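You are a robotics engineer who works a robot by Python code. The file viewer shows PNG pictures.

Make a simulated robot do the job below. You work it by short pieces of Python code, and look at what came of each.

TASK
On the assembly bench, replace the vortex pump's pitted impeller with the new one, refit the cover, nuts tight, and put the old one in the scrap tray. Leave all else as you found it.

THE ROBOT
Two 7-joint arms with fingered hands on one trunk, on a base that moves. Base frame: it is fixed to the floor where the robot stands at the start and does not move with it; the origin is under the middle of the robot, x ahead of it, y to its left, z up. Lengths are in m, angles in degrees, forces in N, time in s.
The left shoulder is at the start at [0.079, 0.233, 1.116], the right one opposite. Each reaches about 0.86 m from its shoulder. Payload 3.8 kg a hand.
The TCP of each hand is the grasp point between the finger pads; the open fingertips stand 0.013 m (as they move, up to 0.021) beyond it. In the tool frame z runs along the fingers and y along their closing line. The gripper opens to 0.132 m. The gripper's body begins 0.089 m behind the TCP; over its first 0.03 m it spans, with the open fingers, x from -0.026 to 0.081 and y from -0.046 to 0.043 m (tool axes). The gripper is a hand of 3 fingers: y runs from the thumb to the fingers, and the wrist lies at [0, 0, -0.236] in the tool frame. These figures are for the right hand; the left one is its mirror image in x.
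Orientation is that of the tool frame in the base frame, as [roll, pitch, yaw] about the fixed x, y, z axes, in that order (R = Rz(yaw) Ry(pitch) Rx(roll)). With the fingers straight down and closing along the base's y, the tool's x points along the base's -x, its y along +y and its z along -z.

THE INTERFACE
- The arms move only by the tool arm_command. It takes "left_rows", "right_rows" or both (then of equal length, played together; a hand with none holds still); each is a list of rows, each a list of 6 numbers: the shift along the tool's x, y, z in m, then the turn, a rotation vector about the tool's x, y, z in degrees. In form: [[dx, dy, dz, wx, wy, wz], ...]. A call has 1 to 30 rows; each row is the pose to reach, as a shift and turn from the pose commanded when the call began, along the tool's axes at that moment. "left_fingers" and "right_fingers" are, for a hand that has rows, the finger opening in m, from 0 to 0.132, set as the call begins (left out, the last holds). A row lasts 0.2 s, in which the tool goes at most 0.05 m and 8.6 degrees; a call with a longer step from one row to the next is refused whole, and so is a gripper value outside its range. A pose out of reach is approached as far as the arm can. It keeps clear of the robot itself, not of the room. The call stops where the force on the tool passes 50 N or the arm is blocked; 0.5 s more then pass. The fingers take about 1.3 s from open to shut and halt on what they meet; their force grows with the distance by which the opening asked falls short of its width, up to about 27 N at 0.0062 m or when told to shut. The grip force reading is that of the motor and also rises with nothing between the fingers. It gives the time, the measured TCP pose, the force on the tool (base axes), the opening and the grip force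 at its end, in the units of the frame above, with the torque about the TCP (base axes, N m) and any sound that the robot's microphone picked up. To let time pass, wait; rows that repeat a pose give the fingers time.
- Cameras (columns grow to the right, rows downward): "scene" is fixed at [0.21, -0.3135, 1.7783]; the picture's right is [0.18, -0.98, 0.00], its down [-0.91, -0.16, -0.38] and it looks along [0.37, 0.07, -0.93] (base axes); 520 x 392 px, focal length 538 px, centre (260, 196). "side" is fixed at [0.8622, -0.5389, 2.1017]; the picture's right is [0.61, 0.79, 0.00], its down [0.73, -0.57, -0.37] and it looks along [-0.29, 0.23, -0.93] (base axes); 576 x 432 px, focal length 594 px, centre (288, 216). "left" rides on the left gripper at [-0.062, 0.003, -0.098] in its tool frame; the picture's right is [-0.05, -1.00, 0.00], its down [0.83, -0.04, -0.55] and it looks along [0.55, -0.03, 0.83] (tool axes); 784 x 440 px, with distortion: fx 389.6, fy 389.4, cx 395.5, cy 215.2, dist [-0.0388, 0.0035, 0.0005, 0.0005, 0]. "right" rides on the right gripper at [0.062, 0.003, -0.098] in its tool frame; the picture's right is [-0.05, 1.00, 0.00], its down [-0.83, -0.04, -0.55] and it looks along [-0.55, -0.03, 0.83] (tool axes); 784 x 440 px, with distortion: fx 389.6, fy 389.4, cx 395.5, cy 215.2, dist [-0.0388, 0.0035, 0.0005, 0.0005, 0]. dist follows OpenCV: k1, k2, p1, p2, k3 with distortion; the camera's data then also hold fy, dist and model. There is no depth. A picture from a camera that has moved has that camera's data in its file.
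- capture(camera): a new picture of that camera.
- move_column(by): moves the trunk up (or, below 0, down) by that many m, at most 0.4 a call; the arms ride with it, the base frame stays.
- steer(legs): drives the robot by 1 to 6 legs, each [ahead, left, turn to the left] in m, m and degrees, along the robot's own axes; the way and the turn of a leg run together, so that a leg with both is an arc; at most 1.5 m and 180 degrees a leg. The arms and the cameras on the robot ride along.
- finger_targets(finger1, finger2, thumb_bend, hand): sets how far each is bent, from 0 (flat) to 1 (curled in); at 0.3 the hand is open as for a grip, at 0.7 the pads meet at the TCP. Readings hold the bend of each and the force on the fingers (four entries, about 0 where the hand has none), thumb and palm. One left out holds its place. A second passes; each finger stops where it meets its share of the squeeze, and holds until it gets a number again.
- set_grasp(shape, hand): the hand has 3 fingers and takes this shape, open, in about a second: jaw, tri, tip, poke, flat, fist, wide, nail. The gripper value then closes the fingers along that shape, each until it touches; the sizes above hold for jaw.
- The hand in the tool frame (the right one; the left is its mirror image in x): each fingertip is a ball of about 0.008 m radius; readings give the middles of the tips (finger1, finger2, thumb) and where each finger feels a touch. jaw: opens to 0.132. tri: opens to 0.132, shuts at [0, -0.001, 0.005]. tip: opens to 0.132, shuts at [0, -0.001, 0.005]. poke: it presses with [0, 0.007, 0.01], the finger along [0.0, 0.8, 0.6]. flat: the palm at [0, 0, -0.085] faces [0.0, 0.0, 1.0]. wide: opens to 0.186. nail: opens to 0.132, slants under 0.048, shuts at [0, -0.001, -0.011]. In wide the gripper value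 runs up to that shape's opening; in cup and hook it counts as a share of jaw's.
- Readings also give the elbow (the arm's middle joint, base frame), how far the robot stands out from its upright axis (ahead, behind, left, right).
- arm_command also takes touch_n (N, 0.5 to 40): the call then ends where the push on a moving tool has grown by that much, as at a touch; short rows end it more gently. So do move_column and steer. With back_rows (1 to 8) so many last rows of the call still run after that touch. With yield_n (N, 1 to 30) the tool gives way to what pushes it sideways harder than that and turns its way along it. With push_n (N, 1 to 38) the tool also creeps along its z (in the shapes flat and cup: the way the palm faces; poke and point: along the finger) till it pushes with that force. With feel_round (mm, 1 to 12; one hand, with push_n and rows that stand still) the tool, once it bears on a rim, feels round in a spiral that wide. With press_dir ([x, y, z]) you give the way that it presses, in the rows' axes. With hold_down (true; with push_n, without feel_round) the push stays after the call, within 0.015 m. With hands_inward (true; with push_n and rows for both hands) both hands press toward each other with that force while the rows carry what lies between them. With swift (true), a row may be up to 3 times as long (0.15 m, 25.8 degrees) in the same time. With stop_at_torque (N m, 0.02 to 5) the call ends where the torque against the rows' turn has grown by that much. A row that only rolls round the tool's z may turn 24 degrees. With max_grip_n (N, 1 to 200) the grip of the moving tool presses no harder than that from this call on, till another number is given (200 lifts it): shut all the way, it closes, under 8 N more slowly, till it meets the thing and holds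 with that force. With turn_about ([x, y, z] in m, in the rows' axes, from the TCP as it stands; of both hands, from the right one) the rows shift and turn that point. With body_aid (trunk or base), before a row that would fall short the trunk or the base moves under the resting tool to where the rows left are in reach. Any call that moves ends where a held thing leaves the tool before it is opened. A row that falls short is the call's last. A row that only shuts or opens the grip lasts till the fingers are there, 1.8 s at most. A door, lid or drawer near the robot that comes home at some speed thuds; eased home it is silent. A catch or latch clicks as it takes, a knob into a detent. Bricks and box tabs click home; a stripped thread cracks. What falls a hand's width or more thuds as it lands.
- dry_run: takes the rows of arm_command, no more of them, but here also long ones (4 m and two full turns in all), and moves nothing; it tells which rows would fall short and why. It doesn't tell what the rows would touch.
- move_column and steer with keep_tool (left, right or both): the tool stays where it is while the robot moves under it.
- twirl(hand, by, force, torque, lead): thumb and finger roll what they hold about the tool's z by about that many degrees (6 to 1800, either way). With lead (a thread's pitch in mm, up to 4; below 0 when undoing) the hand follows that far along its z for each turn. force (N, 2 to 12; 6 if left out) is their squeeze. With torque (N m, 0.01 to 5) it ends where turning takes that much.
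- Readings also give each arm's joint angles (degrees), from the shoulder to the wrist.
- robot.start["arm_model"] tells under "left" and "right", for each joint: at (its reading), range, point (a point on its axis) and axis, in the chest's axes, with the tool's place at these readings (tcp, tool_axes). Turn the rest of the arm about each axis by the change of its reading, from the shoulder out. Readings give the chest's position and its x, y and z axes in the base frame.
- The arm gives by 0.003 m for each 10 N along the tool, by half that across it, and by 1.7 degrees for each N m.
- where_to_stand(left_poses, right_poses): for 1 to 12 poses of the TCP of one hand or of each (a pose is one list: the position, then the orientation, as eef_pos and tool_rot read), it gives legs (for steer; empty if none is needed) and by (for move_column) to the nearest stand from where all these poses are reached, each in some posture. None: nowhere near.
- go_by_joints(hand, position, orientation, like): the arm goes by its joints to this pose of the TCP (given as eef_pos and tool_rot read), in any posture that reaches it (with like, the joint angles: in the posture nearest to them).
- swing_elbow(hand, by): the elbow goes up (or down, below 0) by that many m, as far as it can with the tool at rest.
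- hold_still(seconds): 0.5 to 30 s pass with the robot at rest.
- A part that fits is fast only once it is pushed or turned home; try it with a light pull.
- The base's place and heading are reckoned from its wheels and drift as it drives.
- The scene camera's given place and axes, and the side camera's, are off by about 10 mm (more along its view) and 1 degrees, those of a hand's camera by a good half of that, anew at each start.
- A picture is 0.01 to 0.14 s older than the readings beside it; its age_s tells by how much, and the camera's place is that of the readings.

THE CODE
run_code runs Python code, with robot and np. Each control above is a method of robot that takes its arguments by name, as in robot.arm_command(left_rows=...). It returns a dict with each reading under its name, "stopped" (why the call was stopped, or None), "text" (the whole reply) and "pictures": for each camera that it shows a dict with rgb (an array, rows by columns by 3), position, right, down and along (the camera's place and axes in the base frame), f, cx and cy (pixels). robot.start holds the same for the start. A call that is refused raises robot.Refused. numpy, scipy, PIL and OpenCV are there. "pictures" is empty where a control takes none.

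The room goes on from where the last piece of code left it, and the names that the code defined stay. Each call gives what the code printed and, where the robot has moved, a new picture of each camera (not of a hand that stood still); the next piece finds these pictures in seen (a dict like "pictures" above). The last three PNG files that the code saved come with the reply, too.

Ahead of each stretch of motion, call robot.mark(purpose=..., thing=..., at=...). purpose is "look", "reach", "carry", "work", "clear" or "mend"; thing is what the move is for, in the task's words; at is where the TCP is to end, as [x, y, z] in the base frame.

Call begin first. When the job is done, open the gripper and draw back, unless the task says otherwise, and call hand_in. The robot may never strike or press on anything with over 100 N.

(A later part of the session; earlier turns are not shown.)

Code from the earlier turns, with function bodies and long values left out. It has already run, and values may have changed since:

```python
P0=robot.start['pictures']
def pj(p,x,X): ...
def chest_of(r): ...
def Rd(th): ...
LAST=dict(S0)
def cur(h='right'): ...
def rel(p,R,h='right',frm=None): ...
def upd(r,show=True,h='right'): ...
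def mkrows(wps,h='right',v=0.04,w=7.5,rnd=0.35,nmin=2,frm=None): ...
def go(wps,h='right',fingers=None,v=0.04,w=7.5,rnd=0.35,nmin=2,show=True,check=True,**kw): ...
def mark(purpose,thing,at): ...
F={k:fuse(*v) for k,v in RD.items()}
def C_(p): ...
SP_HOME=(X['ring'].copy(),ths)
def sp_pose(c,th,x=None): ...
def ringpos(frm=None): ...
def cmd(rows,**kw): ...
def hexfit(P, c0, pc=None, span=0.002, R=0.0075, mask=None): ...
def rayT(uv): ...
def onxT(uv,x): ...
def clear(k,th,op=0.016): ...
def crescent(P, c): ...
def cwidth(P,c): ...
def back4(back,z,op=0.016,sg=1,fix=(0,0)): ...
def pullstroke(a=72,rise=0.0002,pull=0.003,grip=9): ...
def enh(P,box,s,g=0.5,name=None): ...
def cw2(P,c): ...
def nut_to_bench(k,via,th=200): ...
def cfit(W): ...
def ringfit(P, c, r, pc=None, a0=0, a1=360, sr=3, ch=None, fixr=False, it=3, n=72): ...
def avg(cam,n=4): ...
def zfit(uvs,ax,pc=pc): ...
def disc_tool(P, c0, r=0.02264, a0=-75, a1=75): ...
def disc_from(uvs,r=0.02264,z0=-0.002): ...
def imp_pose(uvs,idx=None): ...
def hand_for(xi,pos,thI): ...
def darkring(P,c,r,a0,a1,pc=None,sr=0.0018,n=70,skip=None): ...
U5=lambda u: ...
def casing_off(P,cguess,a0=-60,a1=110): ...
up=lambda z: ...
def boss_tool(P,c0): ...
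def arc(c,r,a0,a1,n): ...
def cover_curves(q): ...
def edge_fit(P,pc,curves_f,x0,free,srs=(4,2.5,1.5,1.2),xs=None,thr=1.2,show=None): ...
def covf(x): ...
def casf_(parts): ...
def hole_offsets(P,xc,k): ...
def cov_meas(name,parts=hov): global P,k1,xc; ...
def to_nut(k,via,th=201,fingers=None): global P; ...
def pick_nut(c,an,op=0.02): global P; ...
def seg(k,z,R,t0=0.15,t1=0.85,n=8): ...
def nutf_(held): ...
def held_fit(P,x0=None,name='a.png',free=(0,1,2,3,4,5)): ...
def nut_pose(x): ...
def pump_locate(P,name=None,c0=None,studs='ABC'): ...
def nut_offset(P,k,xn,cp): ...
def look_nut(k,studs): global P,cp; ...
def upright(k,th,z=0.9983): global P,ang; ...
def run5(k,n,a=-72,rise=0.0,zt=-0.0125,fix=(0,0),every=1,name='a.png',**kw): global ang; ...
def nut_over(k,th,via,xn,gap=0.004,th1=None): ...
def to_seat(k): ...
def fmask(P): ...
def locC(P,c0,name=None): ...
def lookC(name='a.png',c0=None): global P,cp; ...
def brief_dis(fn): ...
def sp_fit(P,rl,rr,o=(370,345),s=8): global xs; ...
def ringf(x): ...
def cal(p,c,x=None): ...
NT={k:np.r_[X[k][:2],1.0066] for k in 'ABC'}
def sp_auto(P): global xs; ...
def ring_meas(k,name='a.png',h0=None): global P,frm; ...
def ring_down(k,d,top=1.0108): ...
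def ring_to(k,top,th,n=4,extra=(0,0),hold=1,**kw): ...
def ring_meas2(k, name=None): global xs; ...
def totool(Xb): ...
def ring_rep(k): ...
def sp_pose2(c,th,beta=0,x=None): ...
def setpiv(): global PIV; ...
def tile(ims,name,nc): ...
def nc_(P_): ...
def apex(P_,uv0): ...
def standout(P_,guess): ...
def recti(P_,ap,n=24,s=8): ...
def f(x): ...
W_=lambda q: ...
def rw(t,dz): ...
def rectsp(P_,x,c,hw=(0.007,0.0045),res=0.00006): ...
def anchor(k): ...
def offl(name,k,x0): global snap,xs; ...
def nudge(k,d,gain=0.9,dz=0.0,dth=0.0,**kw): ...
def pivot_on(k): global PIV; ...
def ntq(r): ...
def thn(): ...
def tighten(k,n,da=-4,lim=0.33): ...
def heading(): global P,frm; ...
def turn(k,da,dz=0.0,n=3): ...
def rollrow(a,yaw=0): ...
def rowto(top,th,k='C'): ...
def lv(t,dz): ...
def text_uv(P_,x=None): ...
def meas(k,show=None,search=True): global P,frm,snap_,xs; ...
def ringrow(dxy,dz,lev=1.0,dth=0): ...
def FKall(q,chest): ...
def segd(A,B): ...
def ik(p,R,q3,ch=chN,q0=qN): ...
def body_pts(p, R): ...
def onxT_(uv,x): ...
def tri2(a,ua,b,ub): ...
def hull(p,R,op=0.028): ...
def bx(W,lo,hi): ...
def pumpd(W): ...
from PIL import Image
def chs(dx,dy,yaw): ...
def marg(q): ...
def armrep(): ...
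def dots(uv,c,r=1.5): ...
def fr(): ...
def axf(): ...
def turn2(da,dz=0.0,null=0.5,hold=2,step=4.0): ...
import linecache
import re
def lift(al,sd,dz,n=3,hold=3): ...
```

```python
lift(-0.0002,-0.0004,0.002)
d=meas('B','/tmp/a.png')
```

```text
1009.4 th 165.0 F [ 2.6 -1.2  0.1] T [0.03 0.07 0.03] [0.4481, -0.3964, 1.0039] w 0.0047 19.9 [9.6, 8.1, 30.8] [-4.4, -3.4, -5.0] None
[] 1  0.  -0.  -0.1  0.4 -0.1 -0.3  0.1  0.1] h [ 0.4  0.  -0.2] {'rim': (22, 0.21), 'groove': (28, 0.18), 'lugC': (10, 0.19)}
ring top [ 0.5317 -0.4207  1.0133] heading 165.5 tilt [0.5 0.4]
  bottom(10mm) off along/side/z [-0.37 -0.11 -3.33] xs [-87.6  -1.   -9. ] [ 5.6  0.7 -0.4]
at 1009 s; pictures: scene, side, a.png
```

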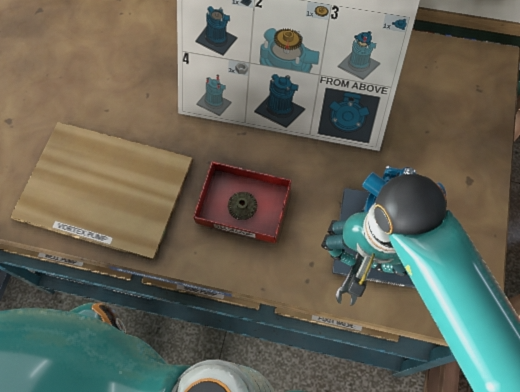

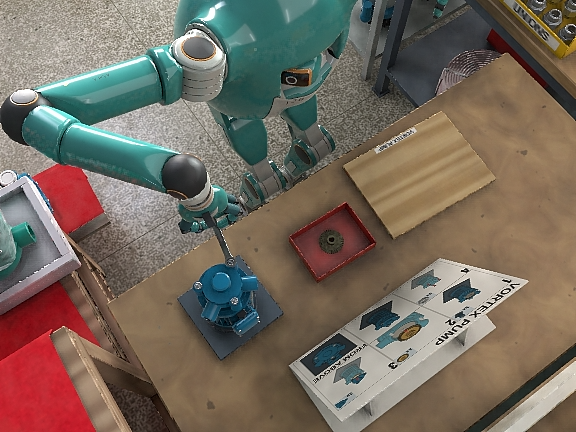

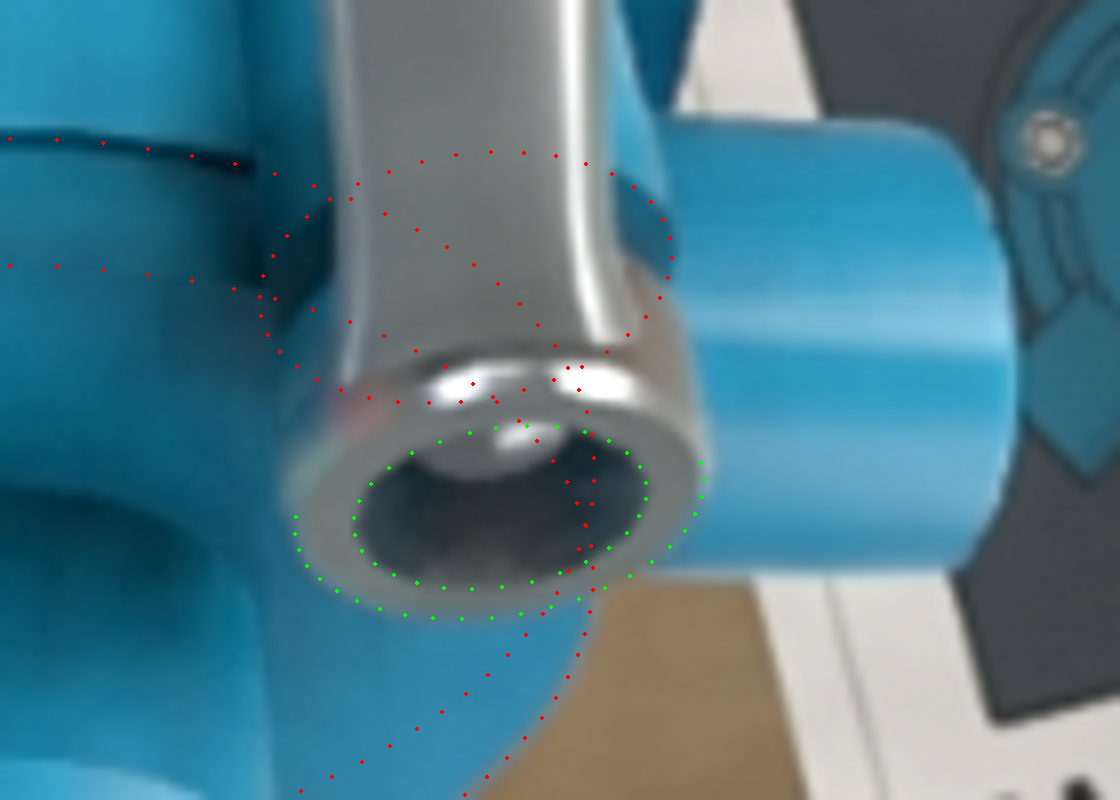

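```python
lift(0.0005,-0.0003,0.0022)
d=meas('B','/tmp/a.png')
```

```text
1010.7 th 165.1 F [ 0.2 -0.4 -0. ] T [-0.02  0.01  0.01] [0.4475, -0.3972, 1.0059] w 0.0047 20.1 [9.3, 8.1, 30.1] [-3.9, -3.8, -4.8] None
[] 1  0.  -0.  -0.2  0.4 -0.1 -0.3  0.1  0.1] h [ 0.1  0.3 -0.5] {'rim': (29, 0.06), 'groove': (28, 0.08), 'lugC': (10, 0.18)}
ring top [ 0.5323 -0.4208  1.0159] heading 165.7 tilt [0.2 0.2]
  bottom(10mm) off along/side/z [ 0.27 -0.12 -0.65] xs [-87.6  -0.7  -9.2] [ 5.9  0.5 -0.6]
at 1011 s; pictures: scene, side, a.png
```

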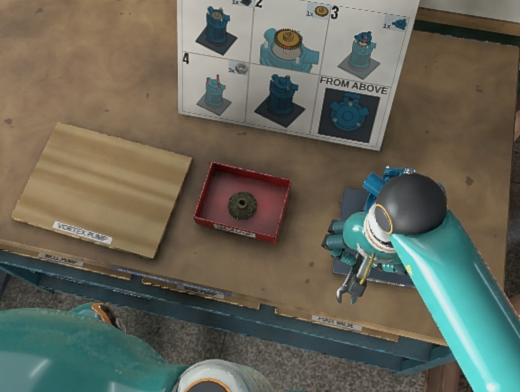

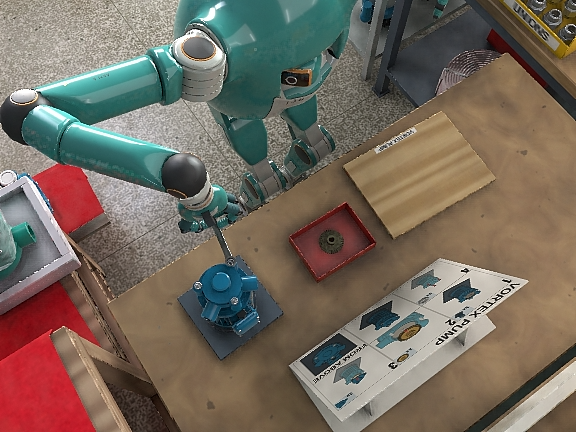

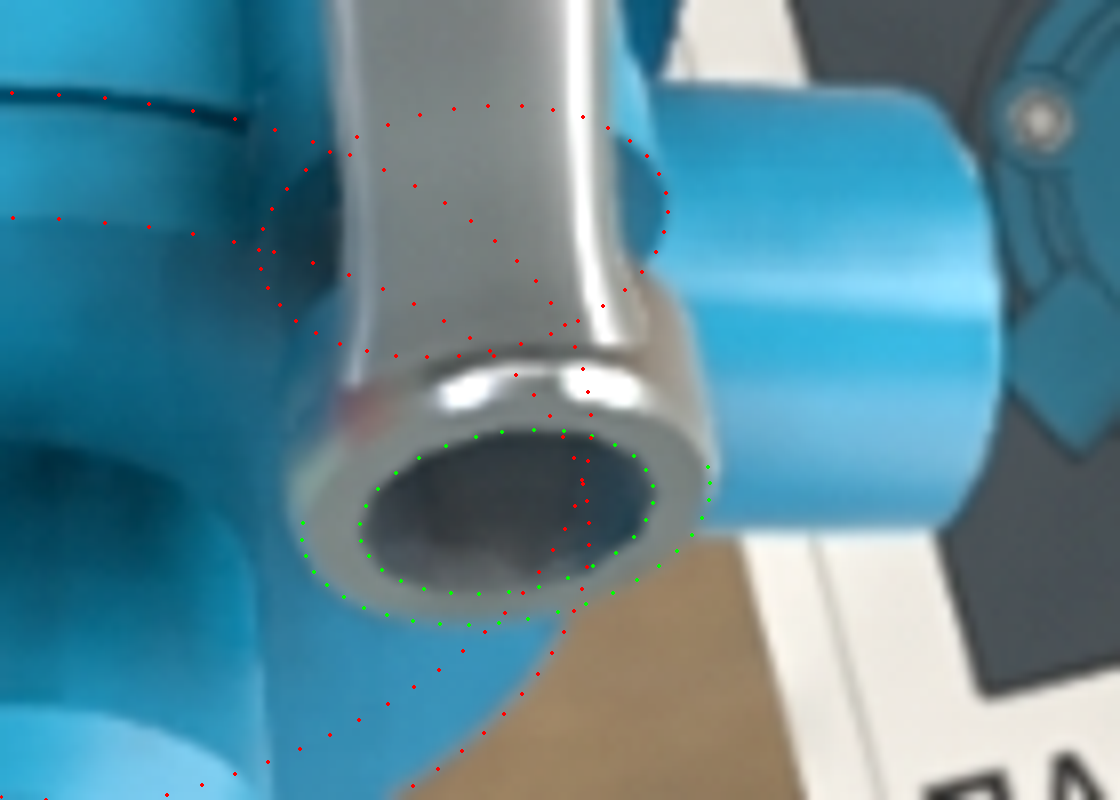

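```python
cH=SP_HOME[0][:2]+0.0876*np.array([np.cos(np.radians(SP_HOME[1])),np.sin(np.radians(SP_HOME[1]))])
def home(th,top): return sp_pose(np.r_[cH-0.0876*np.array([np.cos(np.radians(th)),np.sin(np.radians(th))]),top],th)
p,R=cur()
for th in (172.3,176,180,184):
    wps=[(p+[0,0,0.028],R),(np.array([0.50,-0.12,1.0]),home(th,1)[1]),home(th,0.88),home(th,0.83)]
    rows=mkrows(wps,v=0.04); print(th,len(rows),robot.dry_run(right_rows=rows)['text'].split('\n')[0][:300])
    chN=chest_of(LAST)
    for q3 in (-30,-60,-80): 
        q,e=ik(*home(th,0.823),q3,chN,np.array([120,40,q3,60,-70,80,160.])); print('    ',q.round(0),round(e,2))
Image.fromarray(P0['scene']['rgb']).resize((1040,784),Image.LANCZOS).save('/tmp/a.png')
```

```text
172.3 19 every row is in reach
     [  76.  -14.  -30.   73. -156.  113.  161.] 0.0
     [  94.    4.  -60.   74. -117.   94.  181.] 0.0
     [108.   9. -80.  74. -96.  77. 186.] 0.0
176 19 every row is in reach
     [  76.  -14.  -30.   72. -156.  113.  157.] 0.0
     [  94.    4.  -60.   73. -116.   94.  177.] 0.0
     [108.   9. -80.  74. -95.  77. 182.] 0.0
180 19 every row is in reach
     [  76.  -14.  -30.   72. -155.  113.  153.] 0.0
     [  94.    4.  -60.   73. -116.   94.  173.] 0.0
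     [108.   9. -80.  73. -95.  77. 177.] 0.0
184 19 every row is in reach
     [  76.  -14.  -30.   72. -155.  113.  149.] 0.0
     [  94.    4.  -60.   73. -115.   94.  169.] 0.0
     [108.   9. -80.  73. -94.  77. 173.] 0.0
at 1011 s; pictures: scene, side, a.png
```

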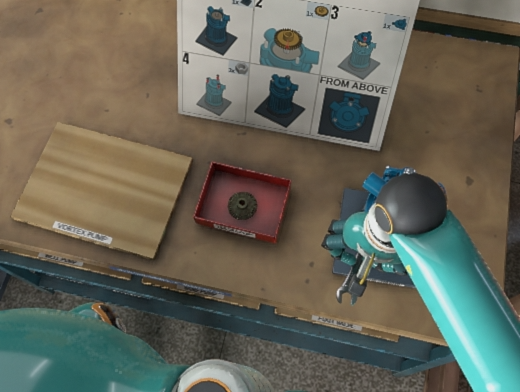

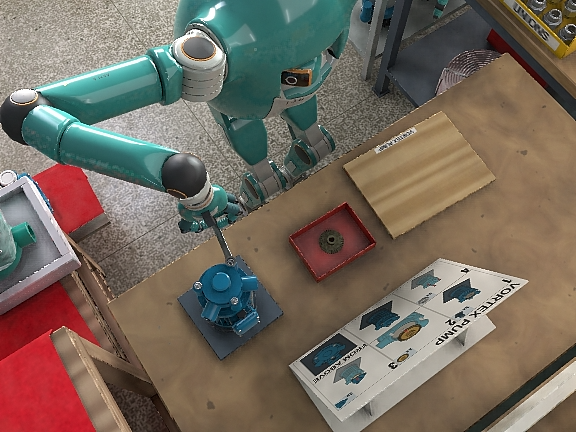

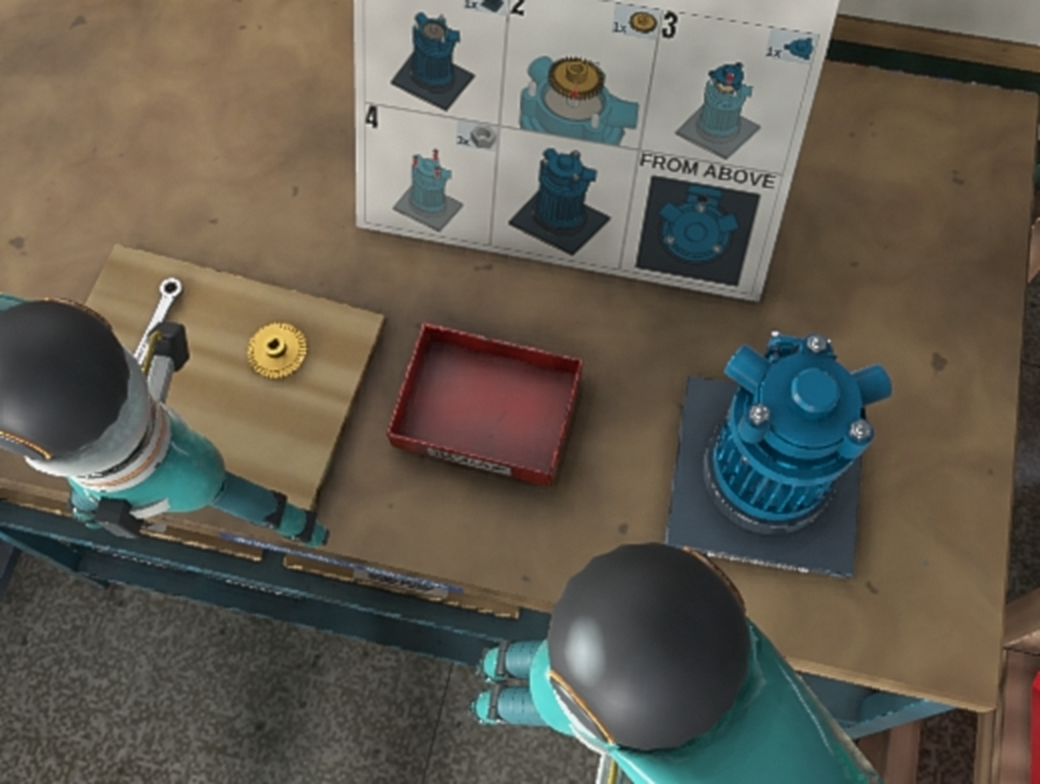

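```python
p,R=cur(); chN=chest_of(LAST)
wps=[(p+[0,0,0.030],R),(np.array([0.48,-0.22,1.035]),home(176,1)[1]),(np.array([0.545,0.06,0.96]),home(179,1)[1]),home(176,0.872),home(175,0.832)]
ok=1
for a,b in zip(wps[:-1],wps[1:]):
  for s in (0.5,1):
    o=[]
    for q3 in (-80,-60,-45):
        q,e=ik(a[0]+(b[0]-a[0])*s,b[1],q3,chN,np.array([110,70,q3,110,-80,90,150.])); J=FKall(q,chN); c=min(segd(J[1],J[3]),segd(J[3],J[5])); ok=min(ok,c); o.append('%.3f q7 %.0f'%(c,q[6]))
    print(o)
assert ok>0.075
mark('carry','spanner',home(175,0.8232)[0])
r=go(wps,v=0.04,rnd=0.4); print(r['right_finger forces'],r.get('right_touch'),r['right_joint angles'],r['right_elbow'])
```

```text
['0.277 q7 149', '0.276 q7 149', '0.275 q7 149']
['0.278 q7 165', '0.258 q7 168', '0.231 q7 171']
['0.243 q7 180', '0.173 q7 184', '0.114 q7 187']
['0.251 q7 183', '0.196 q7 185', '0.191 q7 184']
['0.255 q7 186', '0.221 q7 185', '0.228 q7 180']
['0.276 q7 182', '0.261 q7 180', '0.271 q7 173']
['0.271 q7 183', '0.257 q7 180', '0.271 q7 173']
['0.266 q7 183', '0.255 q7 179', '0.272 q7 171']
t 1015.0 stop None | eef_pos=[0.5644, 0.1636, 0.8216] tool_rot=[174.2, 0.6, 174.5] wrist_force=[0.5, -0.1, -0.5] ft_torque=[0.01, 0.01, 0.0] grip_width=0.0047 grasp_force=19.9
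    right joints allow a turn about the tool's z of: [30.0, -350.0]
[9.2, 8.0, 0.0, 0.0, 27.9, 0.0] [[0.0129, 0.0045, -0.0037], [-0.0127, 0.0052, -0.0045], [-0.0002, -0.008, -0.0052]] [137.1, 4.8, -118.1, 73.3, -49.1, 47.5, 171.6] [0.482, -0.0964, 1.2171]
at 1015 s; pictures: scene, right, side
```

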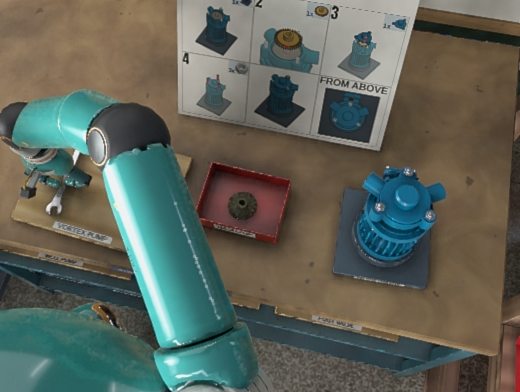

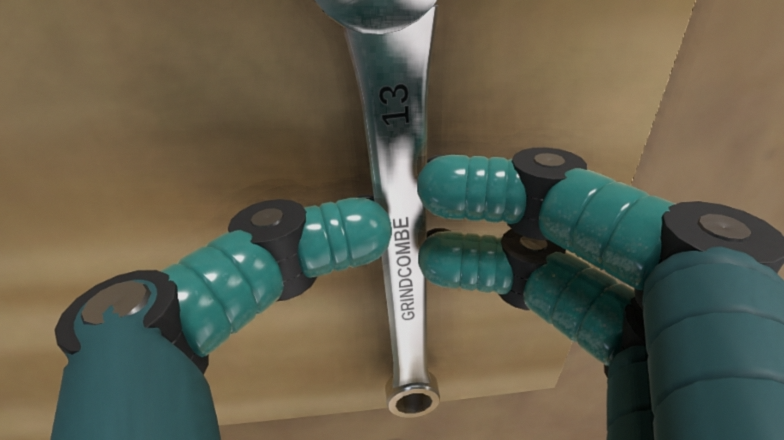

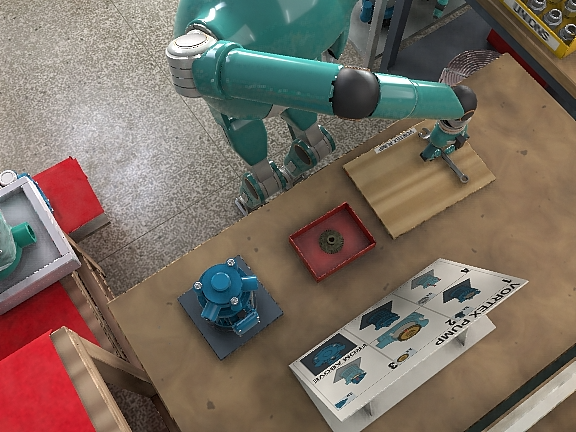

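```python
r=cmd([up(-z) for z in (0.003,0.0055,0.0075,0.009,0.0105)],touch_n=1.5)
print(r['right_eef_pos'],r['right_wrist_force'],r['right_ft_torque'],r['right_finger forces'],r.get('right_touch'),r['stopped'],ringpos())
```

```text
1016.8 stopped in row 5 (right hand): the force on the tool changed by as much as was asked; the commanded pose now lies on the row's line, as far along as the tool got [0.5662, 0.1651, 0.8116] 174.2 F [-0.4, 0.6, -1.2] Tz -0.03 w 0.0047 19.4 [[9.2, -10.7], [10.1, -10.7], [-12.5, -11.1]] [9.2, 8.4, 28.0]
[0.5662, 0.1651, 0.8116] [-0.4, 0.6, -1.2] [0.01, -0.04, -0.03] [9.2, 8.4, 0.1, 0.1, 28.0, 0.1] [[0.0128, 0.0051, -0.004], [-0.0123, 0.0049, -0.0046], [0.0016, -0.0085, -0.0044]] stopped in row 5 (right hand): the force on the tool changed by as much as was asked; the commanded pose now lies on the row's line, as far along as the tool got (array([0.6531, 0.1546, 0.8221]), 174.8, array([ 0.0074, -0.0027, -1.    ]))
at 1017 s; pictures: scene, right, side
```

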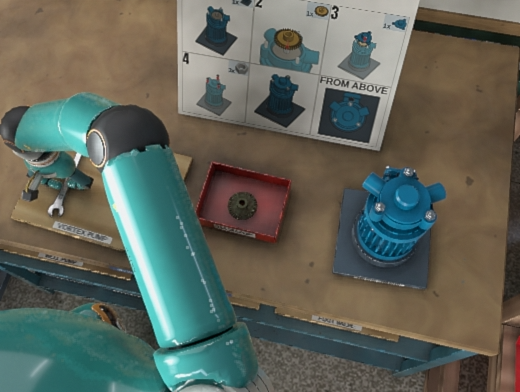

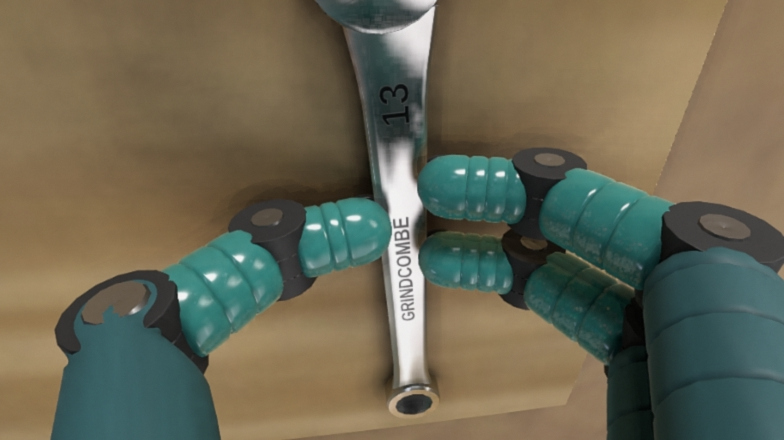

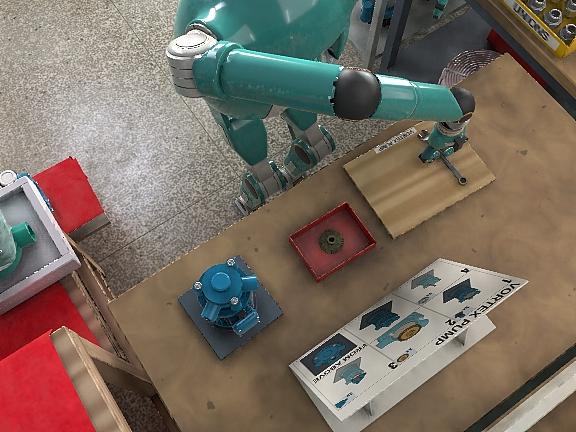

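```python
p,R=cur(); pE=np.array([0.47,-0.10,1.02])
mark('clear','spanner',pE)
r=cmd([up(0),up(0),up(0.0005),up(0.002),up(0.006),up(0.016),up(0.032)],right_fingers=0.03)
print(r['right_eef_pos'],r['right_finger forces'],r['right_wrist_force'],[l for l in r['text'].split('\n') if 'heard' in l or 'stop' in l])
assert max(r['right_finger forces'])<0.6
r=go([(cur()[0]+[0,-0.01,0.06],178),(pE,200)],fingers=0.10,v=0.04)
```

```text
1019.7 None [0.5662, 0.1631, 0.8441] 174.2 F [0.6, -0.3, 1.3] Tz 0.0 w 0.0284 0.0 [[23.6, -10.0], [23.1, -9.9], [-23.4, -10.6]] [0.1, 0.0, 0.0]
[0.5662, 0.1631, 0.8441] [0.1, 0.0, 0.0, 0.0, 0.0, 0.0] [0.6, -0.3, 1.3] []
t 1022.3 stop None | eef_pos=[0.4694, -0.0993, 1.0206] tool_rot=[-180.0, 0.2, -159.8] wrist_force=[-0.4, 0.3, 0.0] ft_torque=[-0.05, 0.01, 0.04] grip_width=0.0994 grasp_force=0.1
    right joints allow a turn about the tool's z of: [30.0, -340.0]
at 1022 s; pictures: scene, right, side
```

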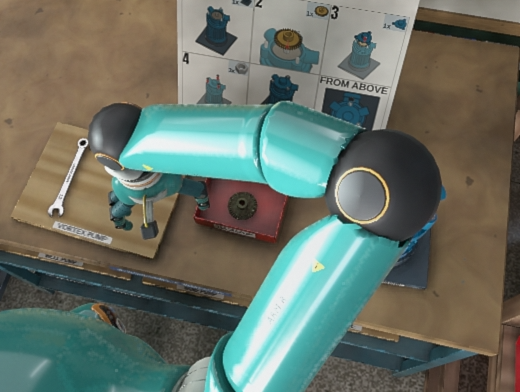

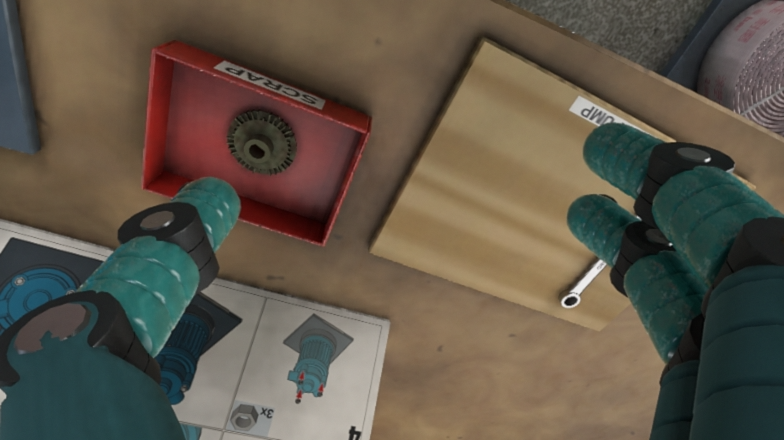

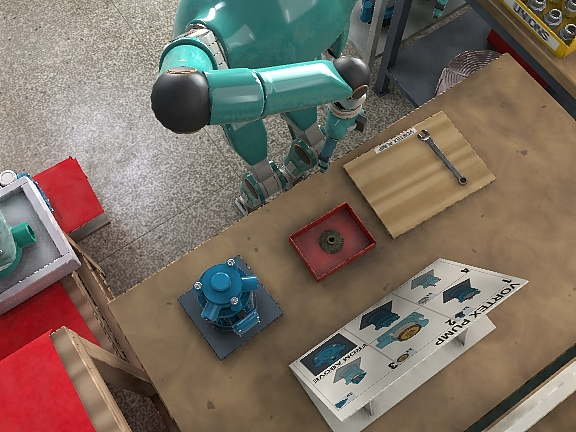

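```python
Sn=avg('side',6); a=P0['side']['rgb']; b=Sn['rgb']
im=Image.fromarray(np.vstack([a[90:432,140:560],b[90:432,140:560]])).resize((1050,1710),Image.LANCZOS); im.save('/tmp/a.png')
im=Image.fromarray(np.hstack([a[245:365,170:290],b[245:365,170:290]])).resize((1440,720),Image.LANCZOS); im.save('/tmp/b.png')
```

```text
at 1022 s; pictures: a.png, b.png
```

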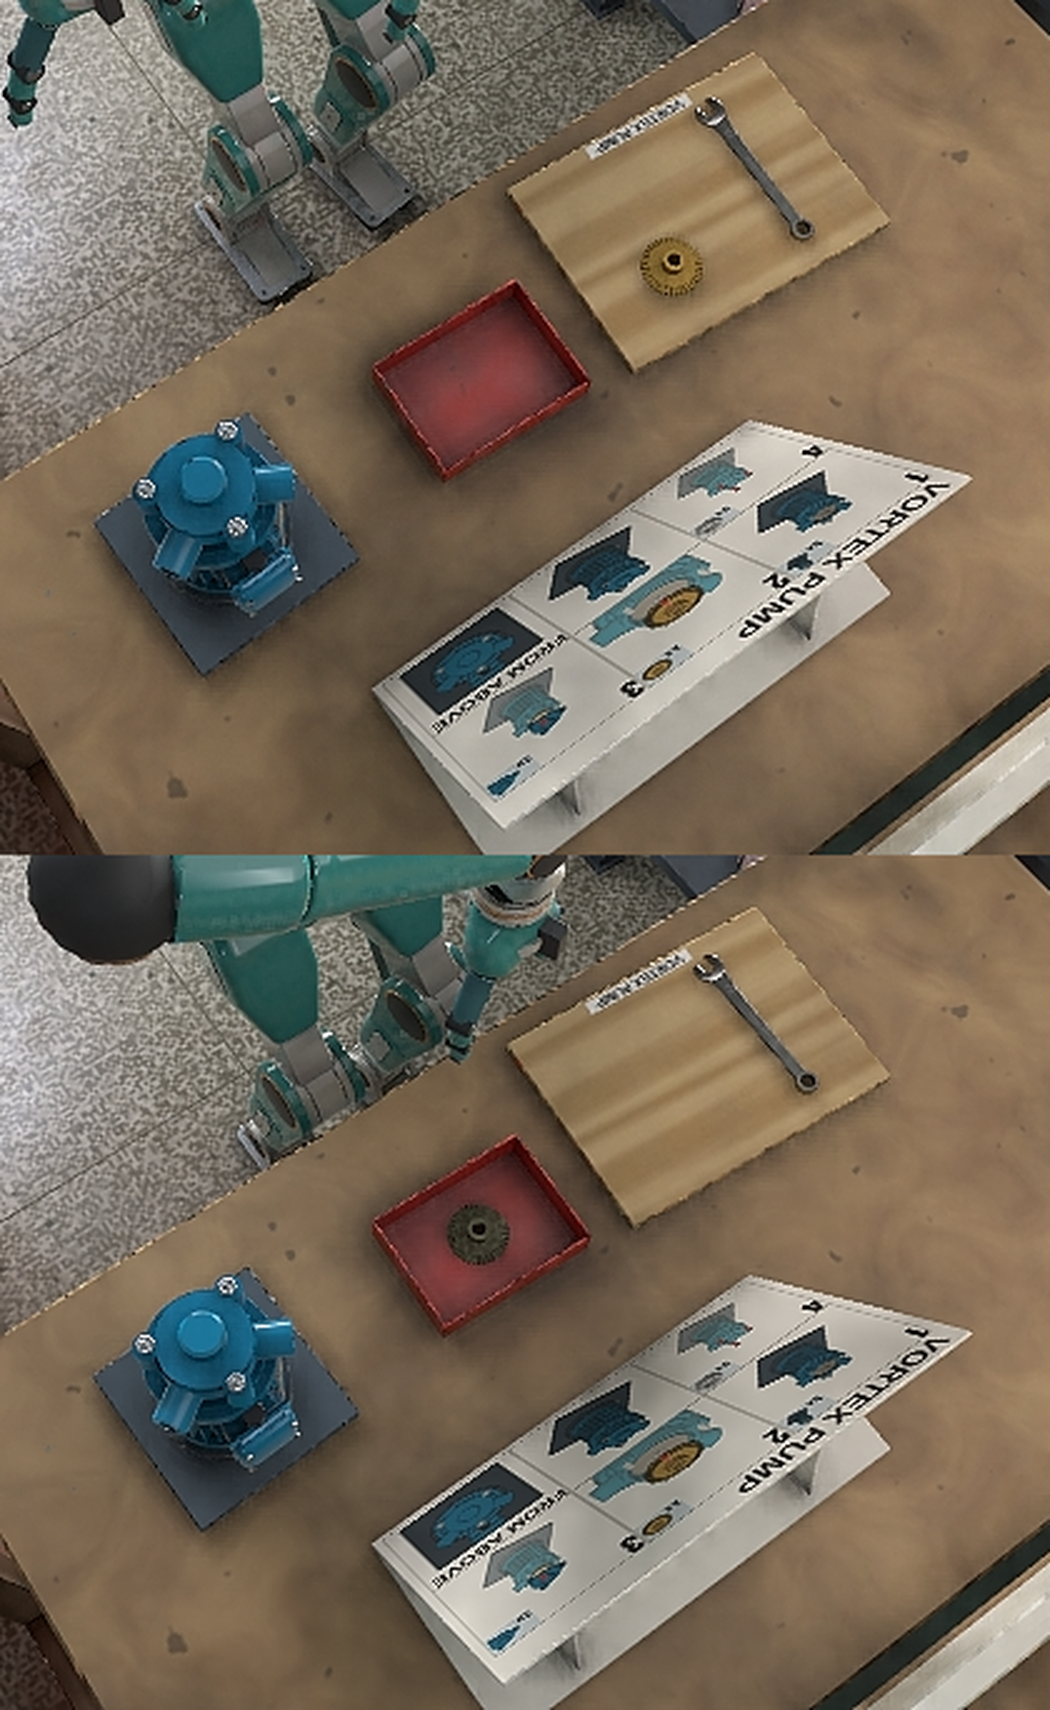

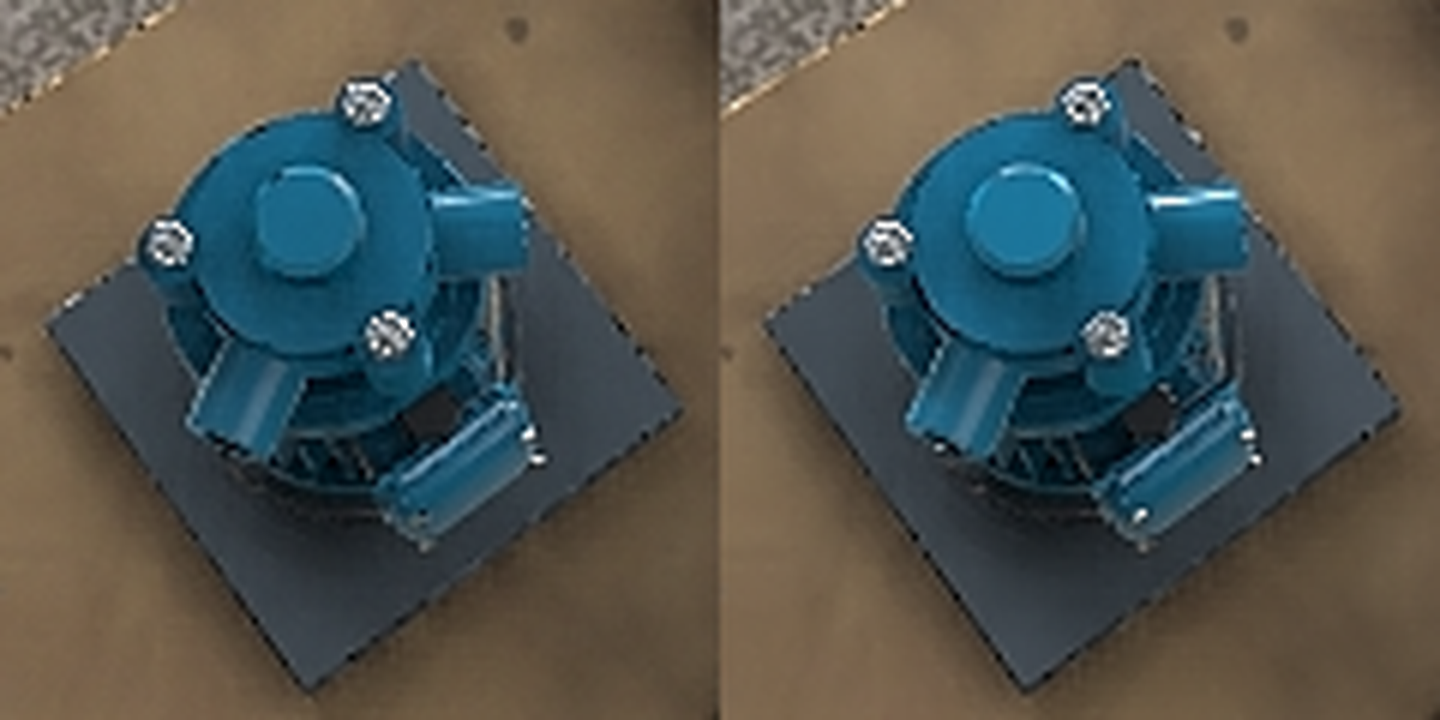

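Request:
hand_in()

```text
Handed in.
```

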